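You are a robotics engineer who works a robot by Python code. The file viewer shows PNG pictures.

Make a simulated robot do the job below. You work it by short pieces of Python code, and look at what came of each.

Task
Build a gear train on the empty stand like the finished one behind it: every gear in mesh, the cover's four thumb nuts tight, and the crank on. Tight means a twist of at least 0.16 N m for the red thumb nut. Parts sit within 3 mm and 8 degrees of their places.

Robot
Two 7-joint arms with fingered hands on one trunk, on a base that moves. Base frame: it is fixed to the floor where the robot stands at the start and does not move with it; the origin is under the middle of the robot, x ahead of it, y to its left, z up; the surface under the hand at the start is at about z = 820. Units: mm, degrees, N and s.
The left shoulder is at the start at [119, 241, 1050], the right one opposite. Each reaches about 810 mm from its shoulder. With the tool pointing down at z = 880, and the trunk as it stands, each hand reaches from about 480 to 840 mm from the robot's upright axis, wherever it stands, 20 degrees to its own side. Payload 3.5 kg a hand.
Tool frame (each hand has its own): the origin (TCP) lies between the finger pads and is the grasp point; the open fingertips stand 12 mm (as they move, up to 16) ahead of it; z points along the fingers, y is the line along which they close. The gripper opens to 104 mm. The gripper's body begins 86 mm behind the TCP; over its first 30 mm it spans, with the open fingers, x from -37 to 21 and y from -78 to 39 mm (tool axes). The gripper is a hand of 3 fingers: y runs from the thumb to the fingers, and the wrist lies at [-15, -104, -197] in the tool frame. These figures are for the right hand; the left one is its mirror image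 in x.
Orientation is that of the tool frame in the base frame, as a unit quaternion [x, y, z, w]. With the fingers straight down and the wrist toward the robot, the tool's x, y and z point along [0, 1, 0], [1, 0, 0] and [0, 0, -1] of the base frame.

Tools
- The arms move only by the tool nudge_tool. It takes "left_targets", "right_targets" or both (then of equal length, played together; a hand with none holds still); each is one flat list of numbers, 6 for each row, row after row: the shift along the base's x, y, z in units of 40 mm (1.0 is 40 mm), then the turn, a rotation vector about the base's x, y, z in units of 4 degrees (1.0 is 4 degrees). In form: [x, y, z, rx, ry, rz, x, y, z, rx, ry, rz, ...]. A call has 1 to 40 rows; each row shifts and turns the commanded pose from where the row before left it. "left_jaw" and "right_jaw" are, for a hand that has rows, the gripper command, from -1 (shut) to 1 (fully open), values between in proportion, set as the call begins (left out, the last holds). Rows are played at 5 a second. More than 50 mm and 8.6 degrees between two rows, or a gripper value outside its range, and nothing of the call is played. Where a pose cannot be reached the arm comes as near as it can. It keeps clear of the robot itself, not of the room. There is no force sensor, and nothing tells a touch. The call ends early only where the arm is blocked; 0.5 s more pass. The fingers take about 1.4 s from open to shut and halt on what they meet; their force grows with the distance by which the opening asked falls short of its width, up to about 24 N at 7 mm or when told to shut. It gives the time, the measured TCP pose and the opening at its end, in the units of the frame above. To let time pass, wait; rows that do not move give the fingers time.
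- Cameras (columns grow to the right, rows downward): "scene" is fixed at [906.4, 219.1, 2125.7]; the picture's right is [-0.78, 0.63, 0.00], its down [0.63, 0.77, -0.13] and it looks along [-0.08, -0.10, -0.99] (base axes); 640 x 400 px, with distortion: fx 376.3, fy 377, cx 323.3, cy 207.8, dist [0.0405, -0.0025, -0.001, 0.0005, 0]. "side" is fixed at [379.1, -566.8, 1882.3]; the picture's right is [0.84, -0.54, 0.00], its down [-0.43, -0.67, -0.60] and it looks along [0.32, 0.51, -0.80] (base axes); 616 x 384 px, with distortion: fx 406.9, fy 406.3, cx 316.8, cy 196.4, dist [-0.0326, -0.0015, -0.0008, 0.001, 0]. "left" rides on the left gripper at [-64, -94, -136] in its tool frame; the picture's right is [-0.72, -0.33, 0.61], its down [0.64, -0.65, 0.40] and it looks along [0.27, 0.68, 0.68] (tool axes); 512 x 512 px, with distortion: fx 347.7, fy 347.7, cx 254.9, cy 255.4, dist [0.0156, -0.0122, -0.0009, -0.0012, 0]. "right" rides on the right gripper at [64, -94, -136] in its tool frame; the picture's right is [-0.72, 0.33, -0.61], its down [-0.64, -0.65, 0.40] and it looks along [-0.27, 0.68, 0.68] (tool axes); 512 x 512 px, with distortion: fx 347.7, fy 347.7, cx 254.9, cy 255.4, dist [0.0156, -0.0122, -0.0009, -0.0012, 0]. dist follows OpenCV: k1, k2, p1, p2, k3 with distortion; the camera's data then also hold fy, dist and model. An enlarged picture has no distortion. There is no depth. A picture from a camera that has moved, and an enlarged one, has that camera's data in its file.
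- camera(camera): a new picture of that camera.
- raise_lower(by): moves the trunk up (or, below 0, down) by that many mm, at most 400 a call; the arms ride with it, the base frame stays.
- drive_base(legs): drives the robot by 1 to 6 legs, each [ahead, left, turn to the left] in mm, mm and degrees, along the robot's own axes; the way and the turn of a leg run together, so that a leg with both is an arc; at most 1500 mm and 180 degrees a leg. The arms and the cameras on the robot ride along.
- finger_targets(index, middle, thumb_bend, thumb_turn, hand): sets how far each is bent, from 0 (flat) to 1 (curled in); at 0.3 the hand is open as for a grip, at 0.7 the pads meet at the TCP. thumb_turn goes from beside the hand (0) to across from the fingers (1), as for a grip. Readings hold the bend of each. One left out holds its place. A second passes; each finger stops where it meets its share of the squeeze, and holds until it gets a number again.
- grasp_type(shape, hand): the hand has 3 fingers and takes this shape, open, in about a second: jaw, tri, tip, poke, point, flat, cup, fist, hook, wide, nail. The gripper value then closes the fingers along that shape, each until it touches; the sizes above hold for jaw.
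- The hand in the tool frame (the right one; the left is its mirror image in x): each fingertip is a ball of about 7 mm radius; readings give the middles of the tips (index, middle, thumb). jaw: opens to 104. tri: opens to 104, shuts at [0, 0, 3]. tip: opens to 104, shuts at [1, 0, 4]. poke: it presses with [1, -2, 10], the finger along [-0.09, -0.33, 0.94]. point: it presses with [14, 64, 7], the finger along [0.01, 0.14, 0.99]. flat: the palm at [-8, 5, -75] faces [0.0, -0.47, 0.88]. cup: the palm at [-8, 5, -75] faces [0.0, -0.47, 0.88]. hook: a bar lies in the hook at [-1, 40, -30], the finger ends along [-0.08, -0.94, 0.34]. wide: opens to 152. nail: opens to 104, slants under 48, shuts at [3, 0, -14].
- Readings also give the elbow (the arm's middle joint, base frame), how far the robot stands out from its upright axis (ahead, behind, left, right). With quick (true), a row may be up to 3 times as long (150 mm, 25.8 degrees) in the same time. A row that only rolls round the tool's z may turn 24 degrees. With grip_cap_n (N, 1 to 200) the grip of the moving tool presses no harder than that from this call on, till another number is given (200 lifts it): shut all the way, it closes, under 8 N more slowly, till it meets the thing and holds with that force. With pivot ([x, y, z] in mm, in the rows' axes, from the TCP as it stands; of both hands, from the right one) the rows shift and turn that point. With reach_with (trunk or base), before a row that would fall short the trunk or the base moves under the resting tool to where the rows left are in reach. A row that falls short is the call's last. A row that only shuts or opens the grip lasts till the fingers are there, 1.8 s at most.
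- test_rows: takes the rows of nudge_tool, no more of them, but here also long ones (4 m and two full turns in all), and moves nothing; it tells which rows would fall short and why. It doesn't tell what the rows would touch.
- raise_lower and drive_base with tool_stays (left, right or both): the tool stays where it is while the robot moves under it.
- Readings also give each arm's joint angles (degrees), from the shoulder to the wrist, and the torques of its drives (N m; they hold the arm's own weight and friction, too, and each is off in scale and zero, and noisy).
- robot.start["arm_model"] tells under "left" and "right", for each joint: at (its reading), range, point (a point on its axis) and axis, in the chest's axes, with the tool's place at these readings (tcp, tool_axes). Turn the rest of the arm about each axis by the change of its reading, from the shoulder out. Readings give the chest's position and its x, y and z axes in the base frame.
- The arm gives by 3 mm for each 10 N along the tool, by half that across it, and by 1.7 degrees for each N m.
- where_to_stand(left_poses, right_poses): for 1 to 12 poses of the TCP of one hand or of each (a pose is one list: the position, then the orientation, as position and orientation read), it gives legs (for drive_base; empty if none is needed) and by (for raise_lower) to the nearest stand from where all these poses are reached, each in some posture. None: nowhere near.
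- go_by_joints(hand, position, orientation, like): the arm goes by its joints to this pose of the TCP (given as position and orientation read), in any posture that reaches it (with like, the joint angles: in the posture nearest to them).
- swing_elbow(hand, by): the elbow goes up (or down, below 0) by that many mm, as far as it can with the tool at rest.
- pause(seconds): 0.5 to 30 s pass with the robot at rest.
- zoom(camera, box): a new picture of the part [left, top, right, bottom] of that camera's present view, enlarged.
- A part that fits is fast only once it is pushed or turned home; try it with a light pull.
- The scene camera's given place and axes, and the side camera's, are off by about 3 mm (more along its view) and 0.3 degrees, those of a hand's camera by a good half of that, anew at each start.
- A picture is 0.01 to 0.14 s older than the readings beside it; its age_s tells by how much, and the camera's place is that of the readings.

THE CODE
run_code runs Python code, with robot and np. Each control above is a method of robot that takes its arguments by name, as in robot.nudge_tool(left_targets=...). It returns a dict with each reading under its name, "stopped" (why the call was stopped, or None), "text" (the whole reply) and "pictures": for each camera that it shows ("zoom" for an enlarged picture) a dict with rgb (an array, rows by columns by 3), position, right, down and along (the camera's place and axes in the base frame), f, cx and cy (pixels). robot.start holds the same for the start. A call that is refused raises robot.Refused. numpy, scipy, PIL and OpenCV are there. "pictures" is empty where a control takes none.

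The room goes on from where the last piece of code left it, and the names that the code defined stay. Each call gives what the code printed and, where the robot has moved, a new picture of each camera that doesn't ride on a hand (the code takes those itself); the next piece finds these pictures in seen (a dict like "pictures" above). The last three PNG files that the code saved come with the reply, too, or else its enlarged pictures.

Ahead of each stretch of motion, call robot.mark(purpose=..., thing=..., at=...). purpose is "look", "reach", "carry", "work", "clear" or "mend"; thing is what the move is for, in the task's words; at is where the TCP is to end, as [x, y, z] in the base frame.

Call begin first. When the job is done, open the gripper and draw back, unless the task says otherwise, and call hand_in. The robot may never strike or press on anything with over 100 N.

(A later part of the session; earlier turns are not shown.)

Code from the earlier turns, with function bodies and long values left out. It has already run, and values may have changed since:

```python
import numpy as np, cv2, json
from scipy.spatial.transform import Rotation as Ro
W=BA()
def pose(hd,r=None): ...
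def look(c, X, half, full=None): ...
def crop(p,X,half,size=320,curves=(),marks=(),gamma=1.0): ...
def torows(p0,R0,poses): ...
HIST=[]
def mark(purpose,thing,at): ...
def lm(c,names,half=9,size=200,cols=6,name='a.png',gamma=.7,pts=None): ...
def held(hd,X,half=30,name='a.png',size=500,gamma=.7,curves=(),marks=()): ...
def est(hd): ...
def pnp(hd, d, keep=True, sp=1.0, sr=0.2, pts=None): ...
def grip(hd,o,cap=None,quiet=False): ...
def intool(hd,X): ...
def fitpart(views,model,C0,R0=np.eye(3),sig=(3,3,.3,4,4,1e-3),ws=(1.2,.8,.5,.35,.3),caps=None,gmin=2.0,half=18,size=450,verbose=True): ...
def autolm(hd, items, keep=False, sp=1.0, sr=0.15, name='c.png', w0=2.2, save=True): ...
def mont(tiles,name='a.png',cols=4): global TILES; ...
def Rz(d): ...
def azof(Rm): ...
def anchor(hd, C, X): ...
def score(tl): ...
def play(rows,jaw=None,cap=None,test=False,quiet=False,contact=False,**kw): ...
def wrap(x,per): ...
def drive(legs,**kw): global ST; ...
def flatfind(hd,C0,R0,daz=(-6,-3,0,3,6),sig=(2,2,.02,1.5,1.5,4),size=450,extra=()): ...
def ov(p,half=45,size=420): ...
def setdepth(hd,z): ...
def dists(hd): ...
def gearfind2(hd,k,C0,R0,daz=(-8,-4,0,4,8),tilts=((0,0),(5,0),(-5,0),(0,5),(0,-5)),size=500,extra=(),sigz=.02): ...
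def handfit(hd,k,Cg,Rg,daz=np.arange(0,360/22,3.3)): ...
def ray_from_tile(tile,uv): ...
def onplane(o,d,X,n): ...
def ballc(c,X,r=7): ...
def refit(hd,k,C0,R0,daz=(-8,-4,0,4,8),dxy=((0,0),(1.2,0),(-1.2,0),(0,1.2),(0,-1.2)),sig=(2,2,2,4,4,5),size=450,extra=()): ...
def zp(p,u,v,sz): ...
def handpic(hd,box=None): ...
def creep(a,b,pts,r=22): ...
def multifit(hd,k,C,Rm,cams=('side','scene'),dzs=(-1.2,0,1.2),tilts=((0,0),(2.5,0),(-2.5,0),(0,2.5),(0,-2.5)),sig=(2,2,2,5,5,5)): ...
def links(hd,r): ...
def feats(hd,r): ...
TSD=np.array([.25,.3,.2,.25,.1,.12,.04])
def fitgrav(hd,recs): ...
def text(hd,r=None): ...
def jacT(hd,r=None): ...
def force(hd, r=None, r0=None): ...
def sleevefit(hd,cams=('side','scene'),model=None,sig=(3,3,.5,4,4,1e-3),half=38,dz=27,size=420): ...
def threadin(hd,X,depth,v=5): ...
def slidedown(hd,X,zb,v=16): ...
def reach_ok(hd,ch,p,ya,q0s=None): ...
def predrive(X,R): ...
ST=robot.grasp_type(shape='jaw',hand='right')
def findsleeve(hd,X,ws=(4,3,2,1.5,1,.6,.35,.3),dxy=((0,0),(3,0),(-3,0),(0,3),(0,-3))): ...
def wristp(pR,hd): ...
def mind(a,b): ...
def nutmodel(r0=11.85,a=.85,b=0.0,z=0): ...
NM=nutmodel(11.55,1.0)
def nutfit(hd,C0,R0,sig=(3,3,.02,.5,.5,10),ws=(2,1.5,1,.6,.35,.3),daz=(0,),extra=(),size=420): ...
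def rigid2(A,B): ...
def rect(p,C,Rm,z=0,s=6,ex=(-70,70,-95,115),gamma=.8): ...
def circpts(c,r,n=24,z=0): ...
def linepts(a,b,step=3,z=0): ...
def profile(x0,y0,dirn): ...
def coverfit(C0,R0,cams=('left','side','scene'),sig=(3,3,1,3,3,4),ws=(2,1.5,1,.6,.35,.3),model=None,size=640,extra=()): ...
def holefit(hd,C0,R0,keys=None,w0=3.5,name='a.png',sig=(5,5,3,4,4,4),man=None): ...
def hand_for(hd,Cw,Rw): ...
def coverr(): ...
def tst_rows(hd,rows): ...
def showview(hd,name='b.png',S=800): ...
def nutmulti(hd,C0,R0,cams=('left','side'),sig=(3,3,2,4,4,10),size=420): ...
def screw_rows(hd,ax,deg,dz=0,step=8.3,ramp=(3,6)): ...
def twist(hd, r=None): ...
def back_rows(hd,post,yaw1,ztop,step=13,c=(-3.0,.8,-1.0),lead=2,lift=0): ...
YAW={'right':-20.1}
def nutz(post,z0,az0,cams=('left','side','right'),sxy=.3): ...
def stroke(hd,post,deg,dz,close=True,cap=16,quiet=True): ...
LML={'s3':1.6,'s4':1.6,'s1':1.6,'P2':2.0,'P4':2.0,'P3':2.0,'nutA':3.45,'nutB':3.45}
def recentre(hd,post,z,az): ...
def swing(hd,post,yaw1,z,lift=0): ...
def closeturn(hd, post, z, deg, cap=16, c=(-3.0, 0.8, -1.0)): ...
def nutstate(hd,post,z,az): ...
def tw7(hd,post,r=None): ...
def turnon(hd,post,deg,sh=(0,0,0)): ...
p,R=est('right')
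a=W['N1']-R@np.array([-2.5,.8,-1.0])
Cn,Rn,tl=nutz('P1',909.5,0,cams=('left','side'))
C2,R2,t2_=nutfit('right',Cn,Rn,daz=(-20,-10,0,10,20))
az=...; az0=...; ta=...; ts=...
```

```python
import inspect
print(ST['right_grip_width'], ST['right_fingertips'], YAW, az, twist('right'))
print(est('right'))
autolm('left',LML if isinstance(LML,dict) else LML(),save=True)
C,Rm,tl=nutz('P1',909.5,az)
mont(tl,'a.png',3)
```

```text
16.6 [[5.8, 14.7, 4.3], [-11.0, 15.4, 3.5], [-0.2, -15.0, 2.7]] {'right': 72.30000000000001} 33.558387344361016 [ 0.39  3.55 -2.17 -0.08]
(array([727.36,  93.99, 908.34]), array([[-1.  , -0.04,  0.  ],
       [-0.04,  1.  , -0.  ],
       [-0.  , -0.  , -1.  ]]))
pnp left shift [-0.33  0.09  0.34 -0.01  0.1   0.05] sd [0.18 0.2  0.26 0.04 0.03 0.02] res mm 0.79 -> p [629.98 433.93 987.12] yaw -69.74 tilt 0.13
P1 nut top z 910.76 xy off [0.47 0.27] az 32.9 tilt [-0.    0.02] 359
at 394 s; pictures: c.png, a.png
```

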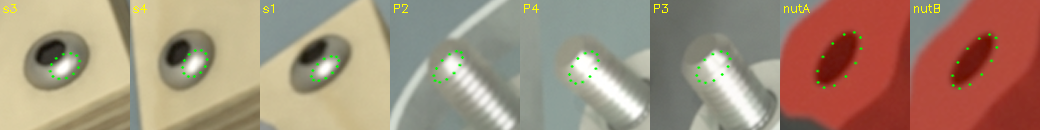

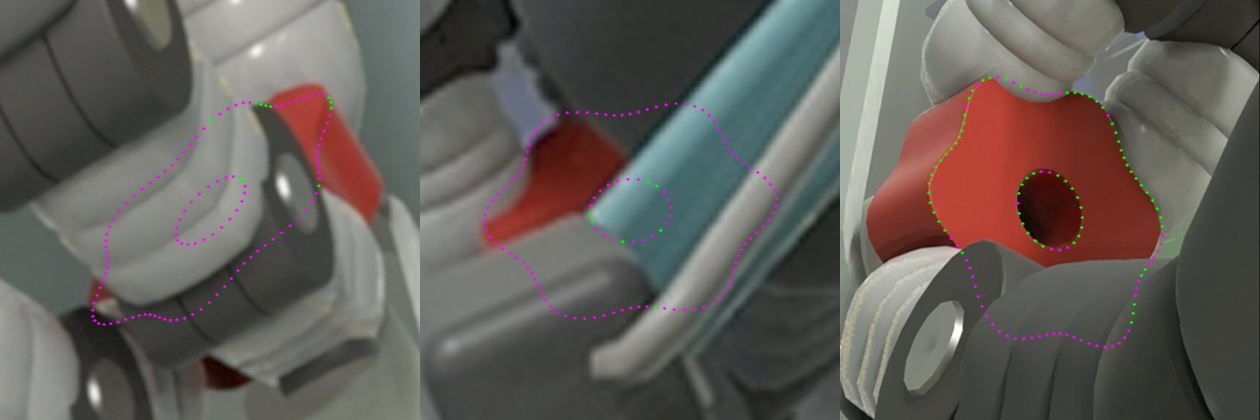

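```python
print(LML)
print(est('left'), ST['left_position'])
```

```text
{'s3': 1.6, 's4': 1.6, 's1': 1.6, 'P2': 2.0, 'P4': 2.0, 'P3': 2.0, 'nutA': 3.45, 'nutB': 3.45}
(array([629.98, 433.93, 987.12]), array([[ 0.76,  0.65, -0.  ],
       [ 0.65, -0.76,  0.  ],
       [-0.  , -0.  , -1.  ]])) [630.2, 434.7, 986.3]
at 394 s; pictures: none, as the robot has not moved
```

```python
tl=lm('left',list(LML),half=6,size=240,cols=4)
for k in LML: print(k,W[k])
```

```text
s3 [651.3  261.76 832.86]
s4 [765.73 304.   832.79]
s1 [723.87  64.72 832.82]
P2 [814.93 127.07 902.68]
P4 [768.02 254.75 902.64]
P3 [681.74 223.03 902.68]
nutA [993.07 183.07 832.55]
nutB [1033.15   43.01  832.47]
at 394 s; pictures: a.png
```

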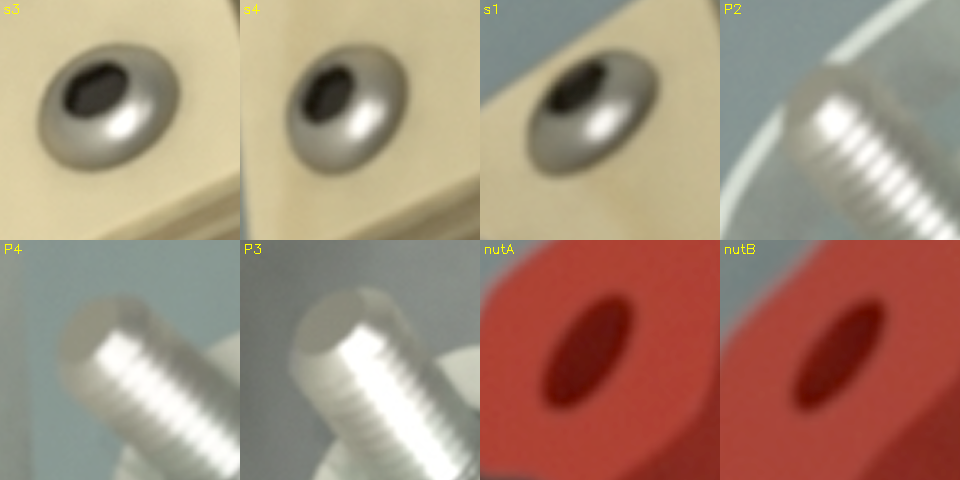

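```python
pnp('left',{'s3':(96,90),'s4':(328,95),'s1':(578,86),'P2':(812,95),'P4':(92,330),'P3':(329,322),'nutA':(588,353),'nutB':(840,356)},keep=False,sp=3,sr=.5)
autolm('left',LML,w0=.8)
C,Rm,tl=nutz('P1',909.5,az)
mont(tl,'a.png',3)
```

```text
pnp left shift [-0.97  0.58 -3.48 -0.14 -0.34 -0.01] sd [0.14 0.18 0.27 0.04 0.03 0.02] res mm 0.3 -> p [629.01 434.51 983.64] yaw -69.75 tilt 0.24
pnp left shift [ 0.26 -0.23 -0.13  0.02 -0.02 -0.02] sd [0.17 0.19 0.27 0.04 0.04 0.03] res mm 0.65 -> p [629.27 434.28 983.51] yaw -69.77 tilt 0.25
P1 nut top z 910.02 xy off [0.69 0.85] az 33.6 tilt [0.01 0.01] 408
at 394 s; pictures: c.png, a.png
```

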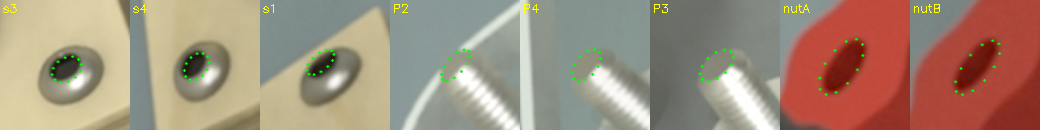

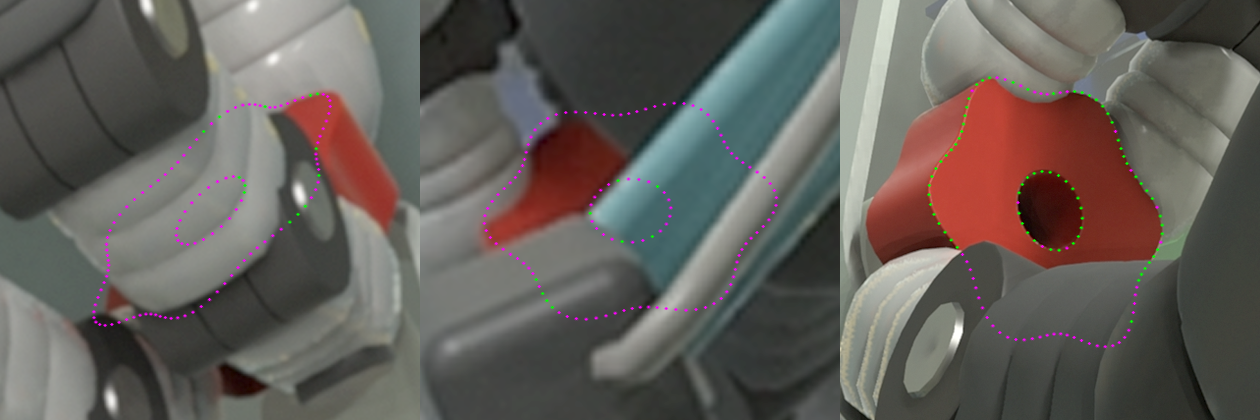

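```python
mark('work','thumb nut',est('right')[0])
turnon('right','P1',40)
az,tl=nutstate('right','P1',909.5,az-40)
mont(tl,'a.png',1)
```

```text
yaw 32.3 open 13.9 ext [ 0.56 -1.08 -0.42 -1.36 -0.14 -0.38 -0.07] F,Mz [ 2.46  0.31 -0.75  0.  ] [[4.9, 12.6, 3.7], [-11.4, 13.2, 3.5], [-1.1, -12.8, 1.7]]
nut score 262 C [730.12  96.05 909.5 ] in tool [-2.08  2.8  -1.27] axis in tool [-0.01  0.   -1.  ] az 4.0
   nut az 4.0, relative to hand 11.4
at 396 s; pictures: scene, side, a.png
```

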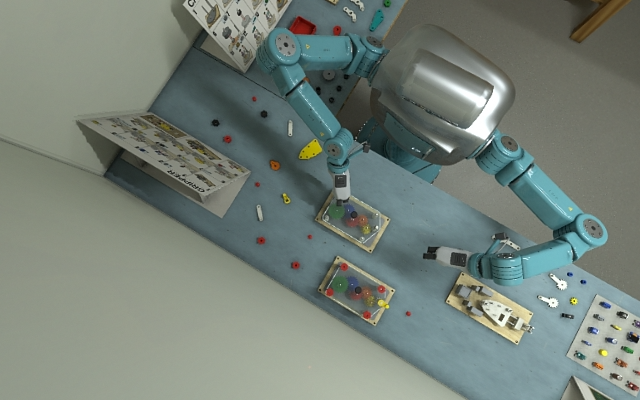

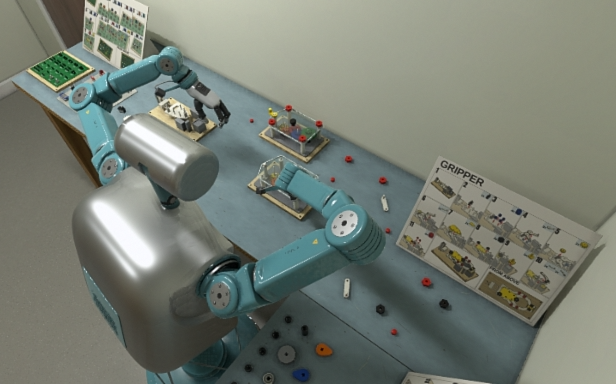

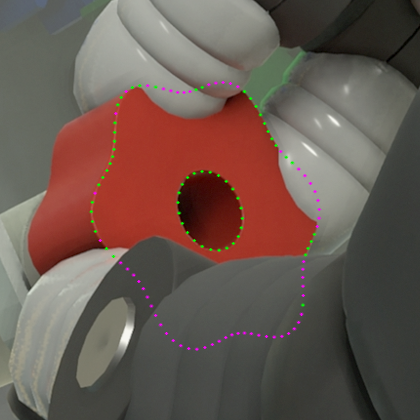

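```python
print(est('right')[0], ST['right_position'], pose('right')[0])
print([k for k in W])
showview('right','b.png')
tl=lm('right',['P2','P3','P4','s1','s2','s3','s4','white','nutA','nutB'],half=6,size=240,cols=4)
for h in HIST[-14:]: print(round(h['time'],1),h['right_position'],h['right_grip_width'],h['right_joint torques'],twist('right',h))
```

```text
[726.78  95.09 908.23] [725.4, 94.2, 908.9] [725.4  94.2 908.9]
['P1', 'P2', 'P3', 'P4', 'green', 'blue', 'red', 'orange', 'yellow', 'white', 's1', 's2', 's3', 's4', 'nutA', 'k18', 'm1', 'd1', 'd2', 'nutB', 'k9', 'shaft', 'crankH', 'crankK', 'd3', 'd4', 'd5', 'gG', 'gR', 'w4', 'nutC', 'nutD', 'k36', 'bn1', 'd6', 'd7', 'gB', 'knob', 'cW', 'cP3', 'cP4', 'cP2', 'cG', 'cB', 'cO', 'cY', 'd8', 'd9', 'w1', 'w2', 'gY', 'gs', 'd10', 'd11', 'k27', 'w3', 'd12', 'm2', 'm3', 'mN1', 'mN2', 'mN3', 'mN4', 'mSq', 'mK', 'mKnob', 'mG', 'mB', 'mO', 'gO', 'gOf', 'gRf', 'N1']
368.9 [729.1, 92.4, 912.7] 36.3 [10.33, 0.58, 6.95, -0.18, 0.46, -0.29, 0.02] [ 0.19 -0.62  0.81  0.08]
372.0 [724.6, 92.4, 911.7] 18.6 [9.05, -1.78, 8.83, -0.97, 0.74, 0.97, 0.07] [-0.99  3.12  1.3   0.04]
373.7 [724.4, 93.1, 912.1] 17.9 [8.77, -0.02, 8.37, -3.0, -0.11, 1.04, -0.01] [2.41 0.21 2.48 0.  ]
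375.6 [725.7, 95.1, 911.4] 17.5 [8.99, 0.0, 7.02, -4.72, -0.61, -0.19, 0.0] [ 2.81 -2.81  5.83 -0.04]
377.4 [726.4, 97.6, 911.7] 17.4 [8.34, 1.97, 5.31, -5.31, -0.73, -1.13, 0.06] [ 3.59 -2.36  4.09 -0.07]
379.3 [729.0, 98.7, 912.2] 16.7 [9.01, 4.0, 4.71, -4.35, -0.47, -1.73, 0.06] [ 1.72 -4.2   5.66 -0.03]
385.3 [730.8, 91.9, 912.8] 37.6 [9.9, 0.17, 5.97, -0.73, 0.27, -0.34, 0.11] [-0.63  0.16 -0.95 -0.06]
385.8 [729.9, 93.4, 909.5] 37.7 [10.27, 0.41, 6.08, -0.54, 0.27, -0.37, 0.09] [-0.23  0.14  0.1  -0.02]
390.3 [721.8, 95.7, 910.8] 6.3 [9.9, 3.44, 6.32, -7.51, -1.29, 1.25, -0.34] [11.97 -2.67  1.37 -0.12]
391.3 [727.8, 94.3, 909.9] 35.4 [8.77, -1.86, 7.08, -1.51, 0.25, 0.43, 0.04] [-0.24  0.58 -0.78  0.05]
392.4 [727.7, 93.8, 909.5] 17.8 [8.87, -1.93, 7.84, -1.81, 0.39, 0.8, 0.07] [-0.17  2.11  0.2   0.02]
393.3 [726.5, 93.2, 910.3] 17.1 [8.34, -1.58, 7.61, -1.67, 0.34, 0.99, 0.05] [-0.23  2.49 -0.52  0.04]
394.1 [726.5, 93.3, 910.5] 16.6 [7.88, -2.55, 7.06, -2.64, 0.24, 1.0, 0.13] [ 0.39  3.55 -2.17 -0.08]
396.1 [725.4, 94.2, 908.9] 13.9 [7.46, -1.54, 5.72, -3.94, -0.22, 0.04, 0.0] [ 2.46  0.31 -0.75  0.  ]
at 396 s; pictures: b.png, a.png
```

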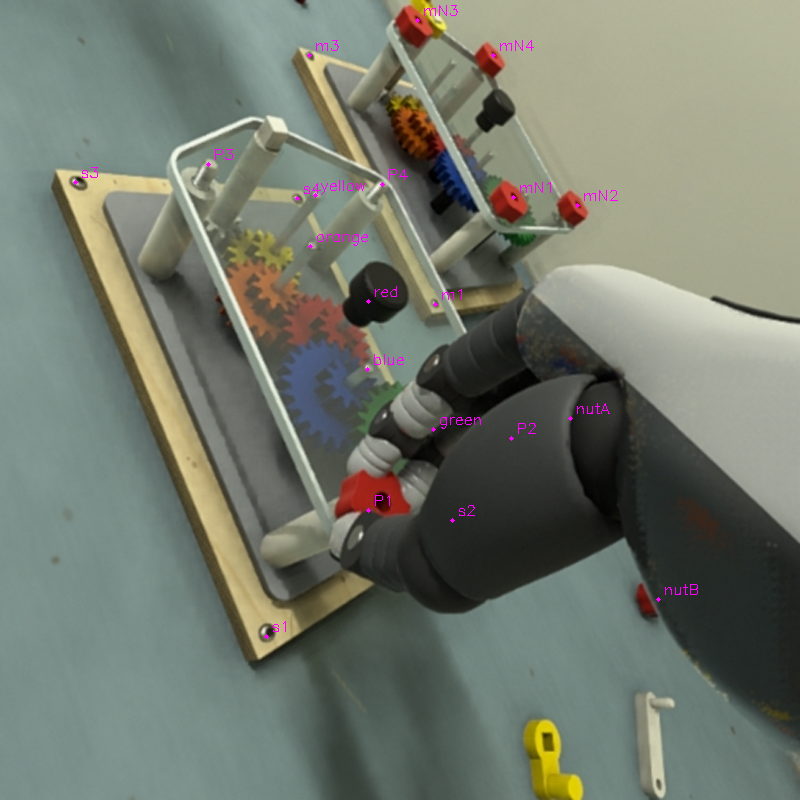

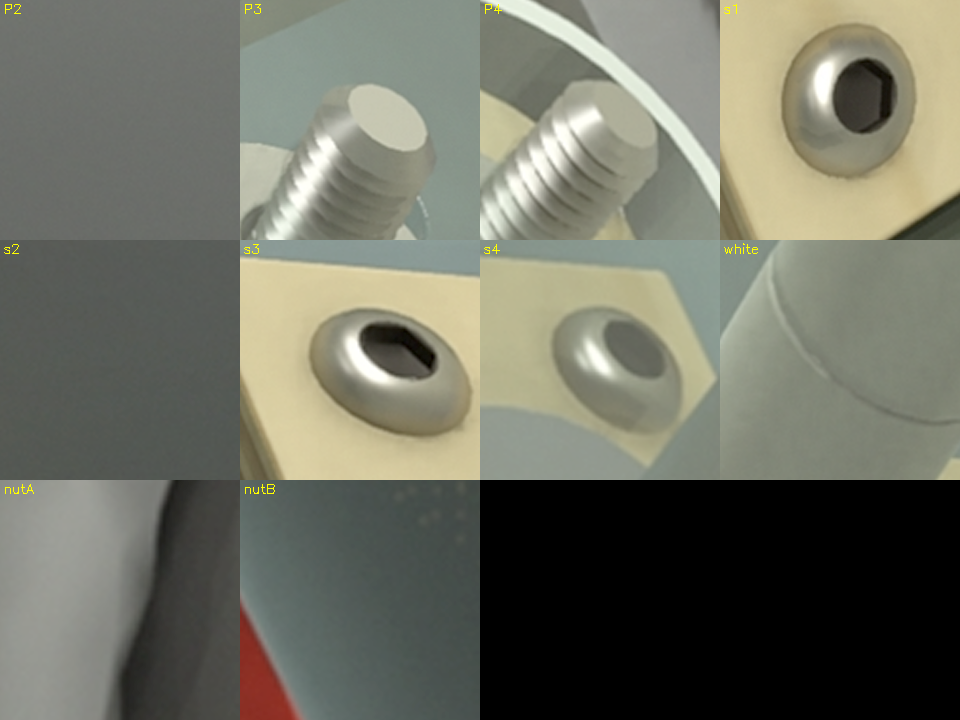

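```python
SAVE=(est('right'))
pnp('right',{'P3':(388,117),'P4':(623,115),'s1':(863,96),'s3':(398,350),'s4':(634,349)},keep=False,sp=3,sr=.5)
print(est('right')[0]-SAVE[0])
X=np.array([*W['P1'][:2],909.5])
for a in (0,):
    C,Rm,tl=fitpart([look('right',X-[0,0,4],20)],NM,X,Rz(az),sig=(.3,.3,3,1,1,10),ws=(2,1.5,1,.6,.35,.3),half=18,size=420)
print(C,C-X,intool('right',C))
mont(tl,'a.png',1)
```

```text
pnp right shift [-1.3  -0.71  0.15 -0.19  0.09  0.05] sd [0.13 0.12 0.18 0.06 0.06 0.04] res mm 0.15 -> p [725.48  94.38 908.38] yaw 32.32 tilt 0.32
[-1.3  -0.71  0.15]
fit C [728.64  95.28 909.87] shift [ 0.06 -0.06  0.37] rot [-0.07  0.75  0.34] axis [0.01 0.   1.  ] sd [0.43 0.18 0.54 0.9  0.95 1.38] inliers [(55, 120, 0.057)]
[728.64  95.28 909.87] [ 0.06 -0.06  0.37] [-1.97  2.63 -1.5 ]
at 396 s; pictures: a.png
```

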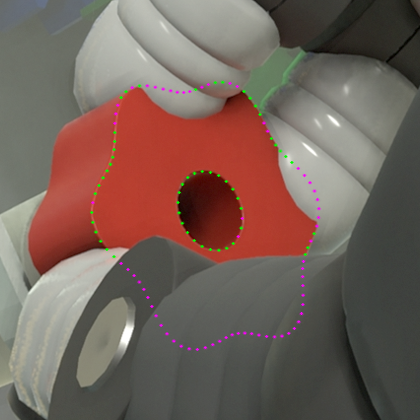

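```python
p,R=est('right')
sh=R@np.array([0.0,1.2,0]); print(sh)
turnon('right','P1',20,sh=sh)
az0_=az
az,tl=nutstate('right','P1',909.8,az-20)
print('turned',wrap(az0_-az,60))
mont(tl,'a.png',1)
```

```text
[ 0.73  0.95 -0.01]
yaw 12.3 open 12.2 ext [ 0.19 -1.16 -0.57 -1.64 -0.23 -0.1  -0.02] F,Mz [ 3.35  2.01 -2.29  0.02] [[6.3, 12.6, 3.5], [-11.4, 13.2, 3.5], [0.0, -13.0, 3.7]]
nut score 238 C [728.43  95.56 909.8 ] in tool [-2.03  1.5  -1.49] axis in tool [-0.01  0.01 -1.  ] az -15.4
   nut az -15.4, relative to hand 12.0
turned 19.41230089516668
at 398 s; pictures: scene, side, a.png
```

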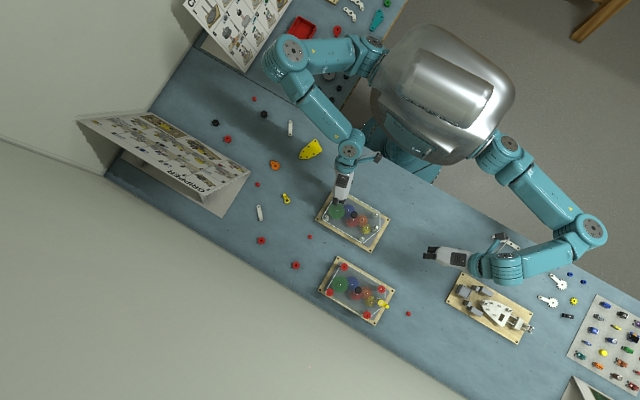

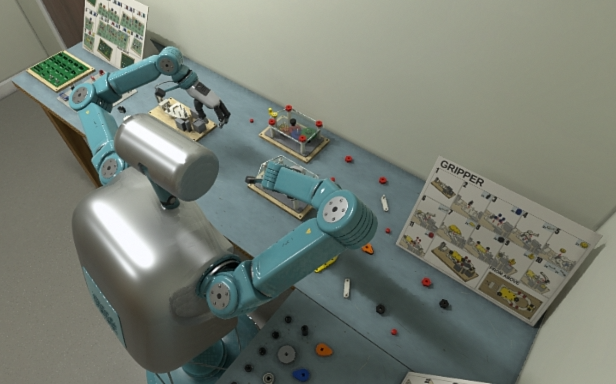

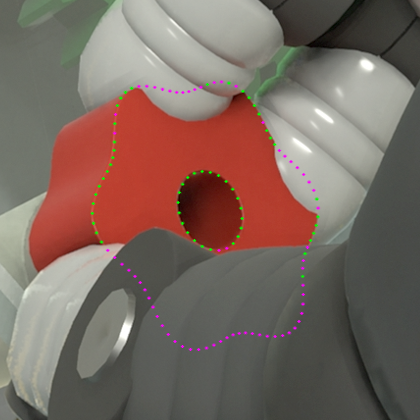

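```python
RML={'s1':1.6,'s3':1.6,'P3':2.0,'P4':2.0,'s4':1.6,'m3':1.6,'m1':1.6}
autolm('right',RML,w0=1.5,name='b.png')
autolm('left',LML,w0=1.5)
out=[]
for k in ['mN1','mN2','mN3','mN4']:
    X=W[k]; vs=[look(c,X-[0,0,4],20) for c in ('left','right','side')]; res=[]
    for a in (0,15,30,45):
        C,Rm,tl=fitpart(vs,NM,X,Rz(a),sig=(2,2,2,.3,.3,10),ws=(1.5,1,.6,.35,.3),half=18,size=260,gmin=1.2,verbose=False); res.append((sum(score([t]) for t in tl),C,Rm,tl))
    s,C,Rm,tl=max(res,key=lambda a:a[0]); print(k,X,C,s,azof(Rm)%60); out+=tl
mont(out,'a.png',6)
```

```text
pnp right shift [ 0.02 -0.48  1.36 -0.08 -0.01 -0.18] sd [0.11 0.12 0.17 0.05 0.06 0.04] res mm 0.36 -> p [726.08  95.98 909.67] yaw 12.14 tilt 0.39
pnp left shift [-0.09  0.2  -0.03 -0.07  0.04 -0.01] sd [0.13 0.17 0.23 0.03 0.02 0.02] res mm 0.18 -> p [629.18 434.48 983.48] yaw -69.78 tilt 0.26
mN1 [871.25 286.32 910.59] [871.11 286.58 910.39] 735 50.53417300731289
mN2 [957.69 318.22 910.31] [957.51 318.46 910.3 ] 799 50.132449800968
mN3 [824.32 413.88 910.82] [824.17 413.8  910.53] 263 50.23274804481598
mN4 [910.51 445.65 910.82] [910.4  445.65 910.56] 280 49.5553719480851
at 398 s; pictures: b.png, c.png, a.png
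```

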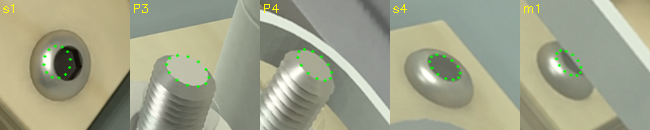

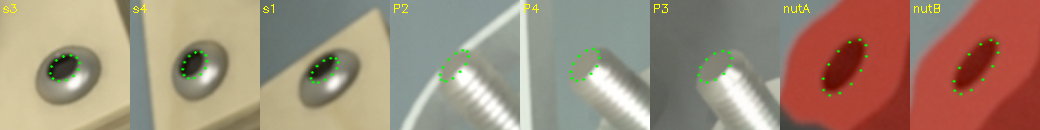

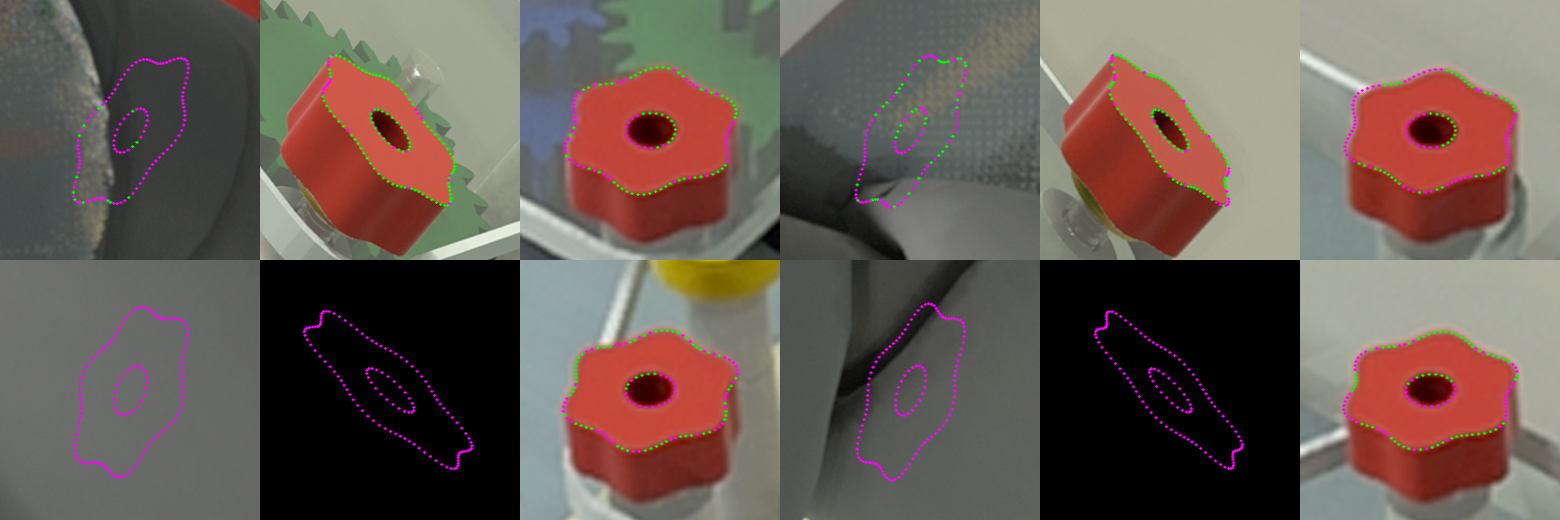

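```python
tl=lm('right',['P3','P4','s1','s4','m1','s3','P2','s2'],half=6,size=240,cols=4)
print(jacT('right').round(3)); print(TSD)
```

```text
[[ 0.14  0.03  0.35  0.21 -0.98  0.  ]
 [ 0.18 -0.14  0.12  0.64  0.14 -0.76]
 [-0.11  0.28  0.28  0.76 -0.3   0.58]
 [-0.36 -0.11 -0.18 -0.49  0.32  0.81]
 [-0.14 -0.07 -0.08 -0.17  0.88 -0.45]
 [-0.13  0.18  0.01  0.67  0.43  0.6 ]
 [-0.01  0.04  0.01  0.51  0.32 -0.8 ]]
[0.25 0.3  0.2  0.25 0.1  0.12 0.04]
at 398 s; pictures: a.png
```

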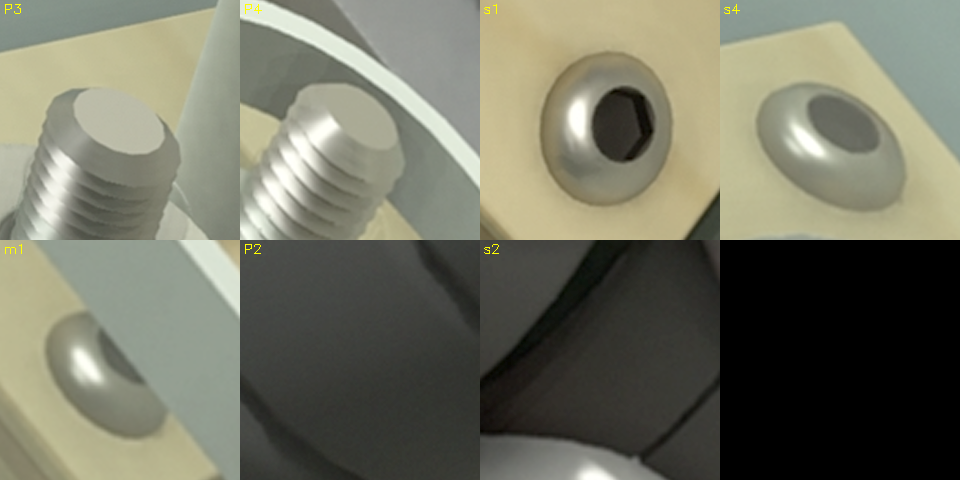

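```python
pnp('right',{'P3':(119,121),'P4':(362,117),'s1':(623,123),'s4':(843,124)},keep=False,sp=3,sr=.5)
X=np.array([*W['P1'][:2],909.8])
C,Rm,tl=fitpart([look('right',X-[0,0,4],20)],NM,X,Rz(az),sig=(.1,.1,3,1,1,10),ws=(2,1.5,1,.6,.35,.3),half=18,size=420)
print(C,C-X,intool('right',C))
t2=[crop(look(c,X-[0,0,8],22),X-[0,0,8],22,420,gamma=.7) for c in ('right','left','side')]
mont(tl+t2,'a.png',2)
```

```text
pnp right shift [-0.1   0.2  -0.99  0.26  0.2  -0.13] sd [0.12 0.11 0.15 0.05 0.07 0.04] res mm 0.1 -> p [725.98  96.18 908.68] yaw 12.01 tilt 0.35
fit C [728.59  95.3  909.88] shift [ 0.   -0.04  0.08] rot [ 0.09  1.16 -0.04] axis [ 0.02 -0.    1.  ] sd [0.1  0.12 0.2  0.94 1.24 1.9 ] inliers [(54, 120, 0.079)]
[728.59  95.3  909.88] [ 0.   -0.04  0.08] [-2.14  1.72 -1.22]
at 398 s; pictures: a.png
```

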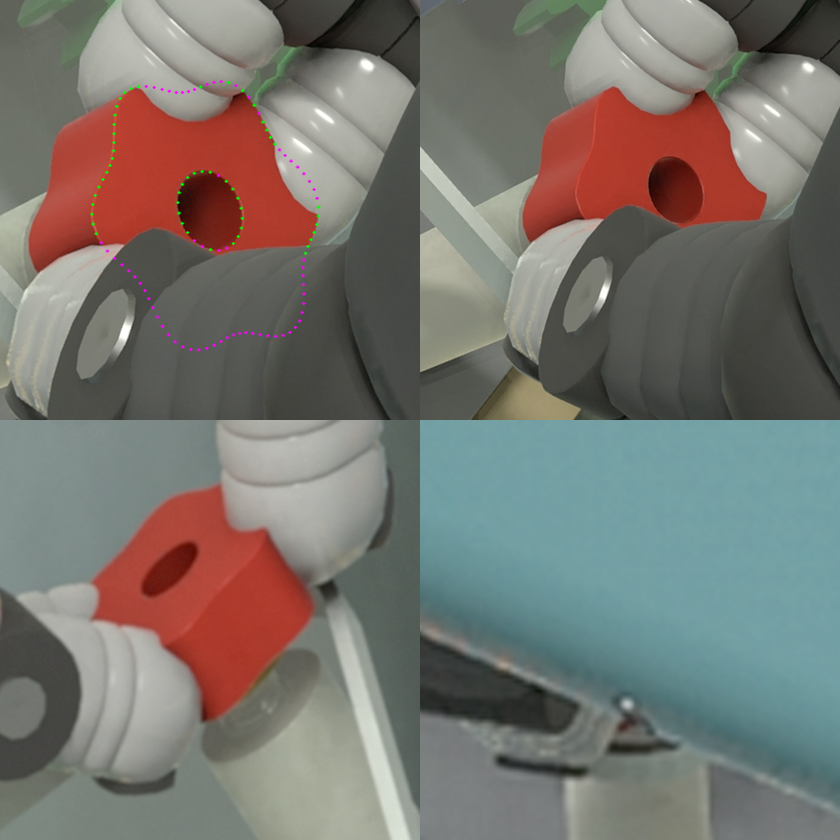

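```python
turnon('right','P1',50)
az0_=az
az,tl=nutstate('right','P1',909.8,az-50)
print('turned',(az0_-az)%60)
t2=lm('right',['P3','P4','s1','s2','s4','m1','s3','P2'],half=6,size=240,cols=4,name='b.png')
mont(tl,'a.png',1); mont(t2,'b.png',4)
```

```text
yaw -37.7 open 11.6 ext [-1.1  -1.52 -1.11  0.5   0.22  0.36  0.02] F,Mz [ 0.67  0.73 -4.77 -0.03] [[6.0, 13.1, 4.4], [-11.4, 13.2, 3.5], [-0.5, -13.4, 3.1]]
nut score 271 C [728.7   95.29 909.8 ] in tool [-2.11  1.87 -1.27] axis in tool [-0.    0.02 -1.  ] az -94.4
   nut az -94.4, relative to hand -16.9
turned 18.940071062553415
at 400 s; pictures: scene, side, a.png, b.png
```

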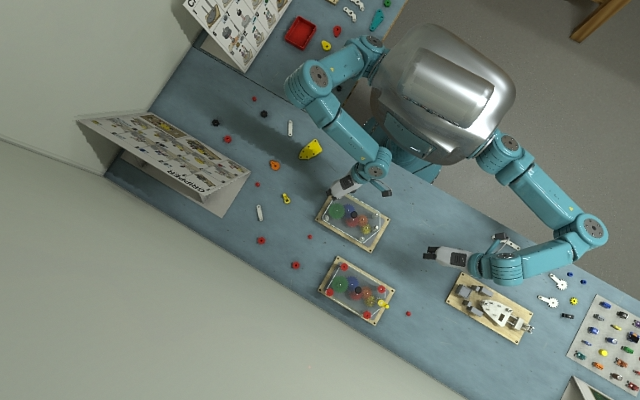

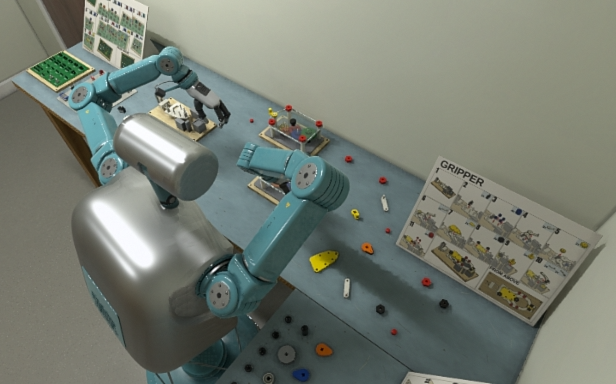

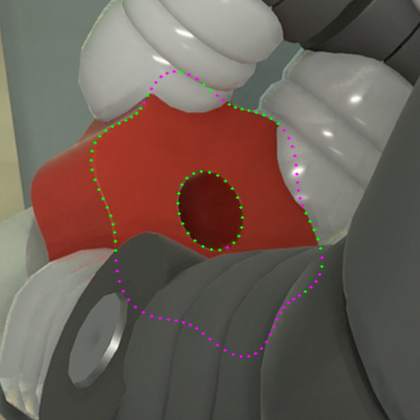

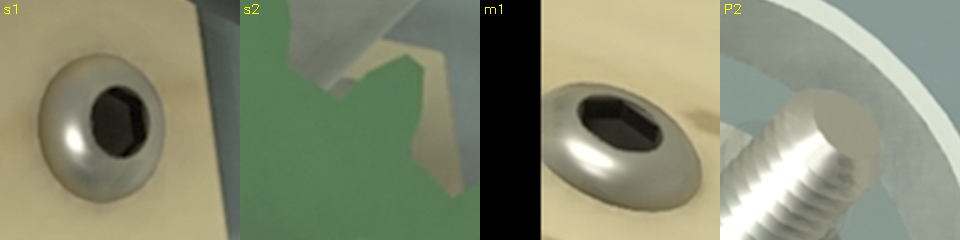

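```python
mark('reach','thumb nut',est('right')[0])
swing('right','P1',125.35,910.6)
print(ST['right_grip_width'],ST['right_position'],est('right')[0],twist('right'))
autolm('left',LML,w0=3.5)
t2=lm('right',['P3','P4','s1','s2','s4','m1','s3','P2'],half=6,size=240,cols=4,name='b.png')
X=np.array([*W['P1'][:2],909.8])
t3=[crop(look(c,X-[0,0,8],22),X-[0,0,8],22,420,gamma=.7) for c in ('right','left','side')]
mont(t3,'a.png',3); mont(t2,'b.png',4)
```

```text
34.7 [726.9, 93.8, 910.8] [727.43  92.61 909.57] [-0.4   0.33 -0.6  -0.02]
pnp left shift [ 0.18 -0.09  0.06  0.11 -0.04  0.03] sd [0.18 0.19 0.28 0.04 0.04 0.03] res mm 0.64 -> p [629.36 434.39 983.55] yaw -69.75 tilt 0.24
at 405 s; pictures: scene, side, c.png, a.png, b.png
```

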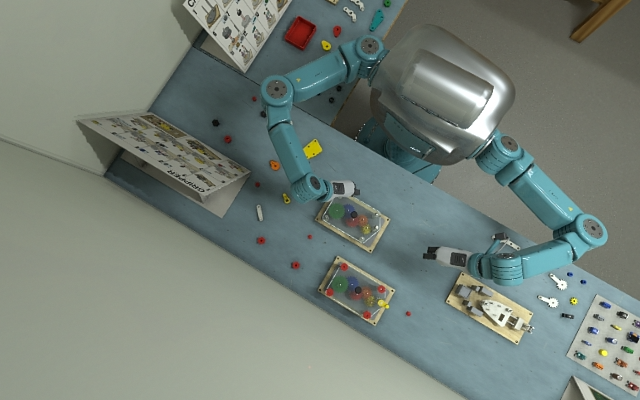

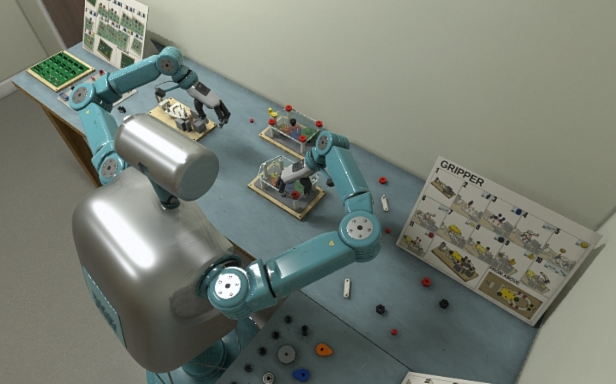

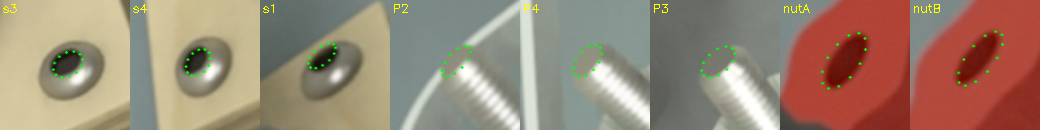

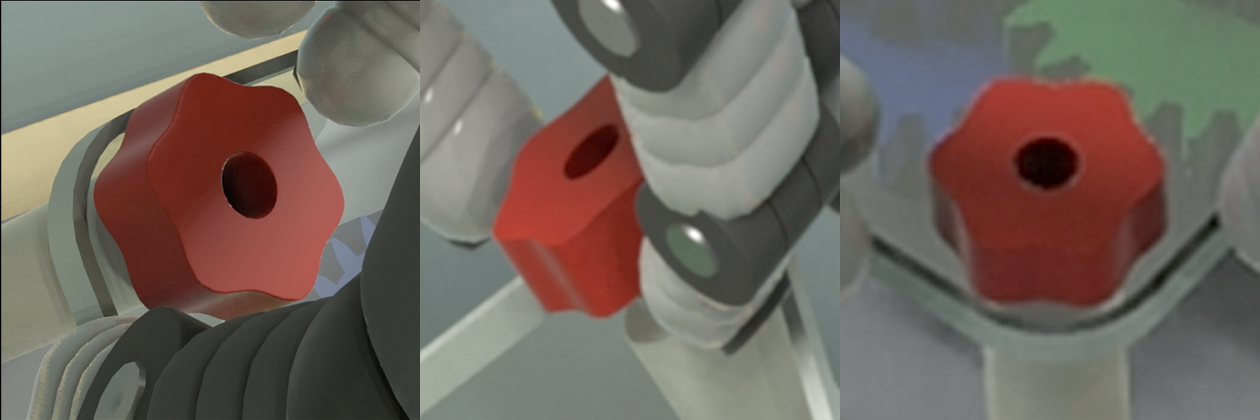

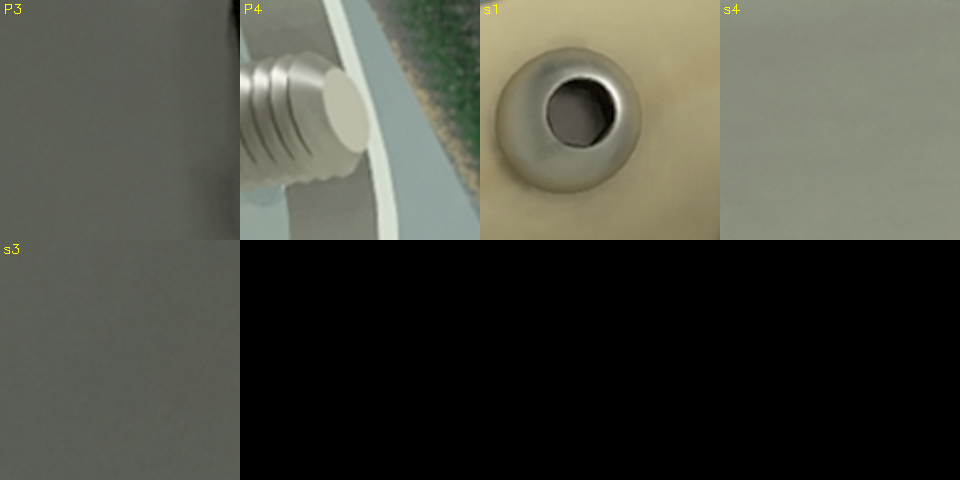

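```python
C,Rm,tl=nutz('P1',909.8,25,cams=('left','side'),sxy=.15)
C1,Rm1,tl1=nutz('P1',909.8,25,cams=('side',),sxy=.05)
C1,Rm1,tl1=nutz('P1',909.8,25,cams=('left',),sxy=.05)
X=W['mN1']; t4=[crop(look(c,X-[0,0,8],22),X-[0,0,8],22,420,gamma=.7) for c in ('left','side')]
mont(tl+t4,'a.png',2)
print([ (round(h['time'],1),h['right_grip_width'],h['right_fingertips'],h['right_position'][2]) for h in HIST[-19:]])
print(ST['text'])
```

```text
P1 nut top z 909.43 xy off [0.01 0.15] az 25.4 tilt [-0. -0.] 410
P1 nut top z 909.71 xy off [ 0. -0.] az 26.1 tilt [ 0. -0.] 232
P1 nut top z 909.35 xy off [0. 0.] az 25.3 tilt [-0.  0.] 226
[(361.7, 15.6, [[6.0, 11.7, 3.2], [-11.5, 16.1, 4.3], [-0.3, -13.6, 2.5]], 912.4), (363.6, 15.6, [[6.0, 11.7, 3.2], [-11.5, 16.1, 4.3], [1.3, -13.8, 2.4]], 911.8), (368.9, 36.3, [[5.6, 24.9, 4.7], [-10.7, 25.3, 3.9], [-0.1, -25.8, 2.7]], 912.7), (372.0, 18.6, [[5.6, 13.7, 2.9], [-10.6, 17.1, 2.4], [0.4, -14.8, 2.0]], 911.7), (373.7, 17.9, [[6.4, 14.0, 3.2], [-10.6, 17.1, 2.4], [0.4, -14.8, 2.0]], 912.1), (375.6, 17.5, [[5.9, 14.0, 2.9], [-12.5, 16.2, 3.3], [1.3, -13.7, 2.1]], 911.4), (377.4, 17.4, [[5.9, 14.0, 2.9], [-12.5, 16.2, 3.3], [0.1, -14.7, 2.5]], 911.7), (379.3, 16.7, [[7.6, 13.5, 2.5], [-12.5, 16.2, 3.3], [0.1, -14.7, 2.5]], 912.2), (385.3, 37.6, [[5.8, 23.4, 4.4], [-10.8, 25.2, 2.3], [-0.1, -26.2, 3.1]], 912.8), (385.8, 37.7, [[5.8, 23.4, 4.4], [-10.8, 25.2, 2.3], [-0.1, -26.2, 3.1]], 909.5), (390.3, 6.3, [[6.9, 5.0, 2.6], [-11.2, 11.4, 3.2], [8.7, -0.2, -1.1]], 910.8), (391.3, 35.4, [[6.1, 25.1, 3.3], [-11.4, 25.0, 3.9], [-0.7, -27.1, 3.6]], 909.9), (392.4, 17.8, [[6.4, 14.6, 3.1], [-10.5, 15.0, 3.9], [0.4, -14.9, 2.9]], 909.5), (393.3, 17.1, [[5.8, 14.7, 4.3], [-11.0, 15.4, 3.5], [-1.1, -15.2, 3.3]], 910.3), (394.1, 16.6, [[5.8, 14.7, 4.3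], [-11.0, 15.4, 3.5], [-0.2, -15.0, 2.7]], 910.5), (396.1, 13.9, [[4.9, 12.6, 3.7], [-11.4, 13.2, 3.5], [-1.1, -12.8, 1.7]], 908.9), (397.6, 12.2, [[6.3, 12.6, 3.5], [-11.4, 13.2, 3.5], [0.0, -13.0, 3.7]], 910.1), (400.0, 11.6, [[6.0, 13.1, 4.4], [-11.4, 13.2, 3.5], [-0.5, -13.4, 3.1]], 910.0), (404.9, 34.7, [[5.9, 24.4, 3.6], [-11.0, 24.2, 4.2], [-1.1, -25.3, 3.4]], 910.8)]
time: 404.9
left_position: [630.7, 434.9, 986.0]
left_orientation: [0.938, 0.346, 0.001, 0.001]
left_grip_width: 35.5
left_shape: jaw
left_bend: [0.56, 0.56, 0.57, 1.0]
left_fingertips: [[-6.7, 25.1, 4.3], [11.1, 25.0, 3.7], [0.2, -26.8, 2.7]]
left_joint angles: [135.2, 81.4, -94.7, 116.3, 120.0, -75.4, -23.8]
left_joint torques: [5.76, -3.5, 4.84, -0.92, 0.42, 0.79, -0.05]
left_elbow: [322.6, 609.5, 1083.2]
right_position: [726.9, 93.8, 910.8]
right_orientation: [-0.469, 0.883, 0.002, 0.0]
right_grip_width: 34.7
right_shape: jaw
right_bend: [0.56, 0.56, 0.58, 1.0]
right_fingertips: [[5.9, 24.4, 3.6], [-11.0, 24.2, 4.2], [-1.1, -25.3, 3.4]]
right_joint angles: [115.8, 27.6, -92.8, 90.3, 134.0, -79.8, -73.7]
right_joint torques: [9.84, -0.76, 7.12, -0.12, 0.41, 0.19, 0.1]
right_elbow: [722.0, -214.8, 1092.2]
right joints allow a turn about the tool's z of: [260.0, -110.0]
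trunk travel left (down, up): [-151.0, 603.0]
robot x, y, heading: [256.9, 49.5, 12.4]
stands out: [610.0, 240.0, 599.0, 419.0]
chest position: [357.5, 69.6, 1055.7]
chest axes: [[0.9384, 0.2045, -0.2787], [-0.2129, 0.9771, -0.0001], [0.2723, 0.0594, 0.9604]]
at 405 s; pictures: a.png
```

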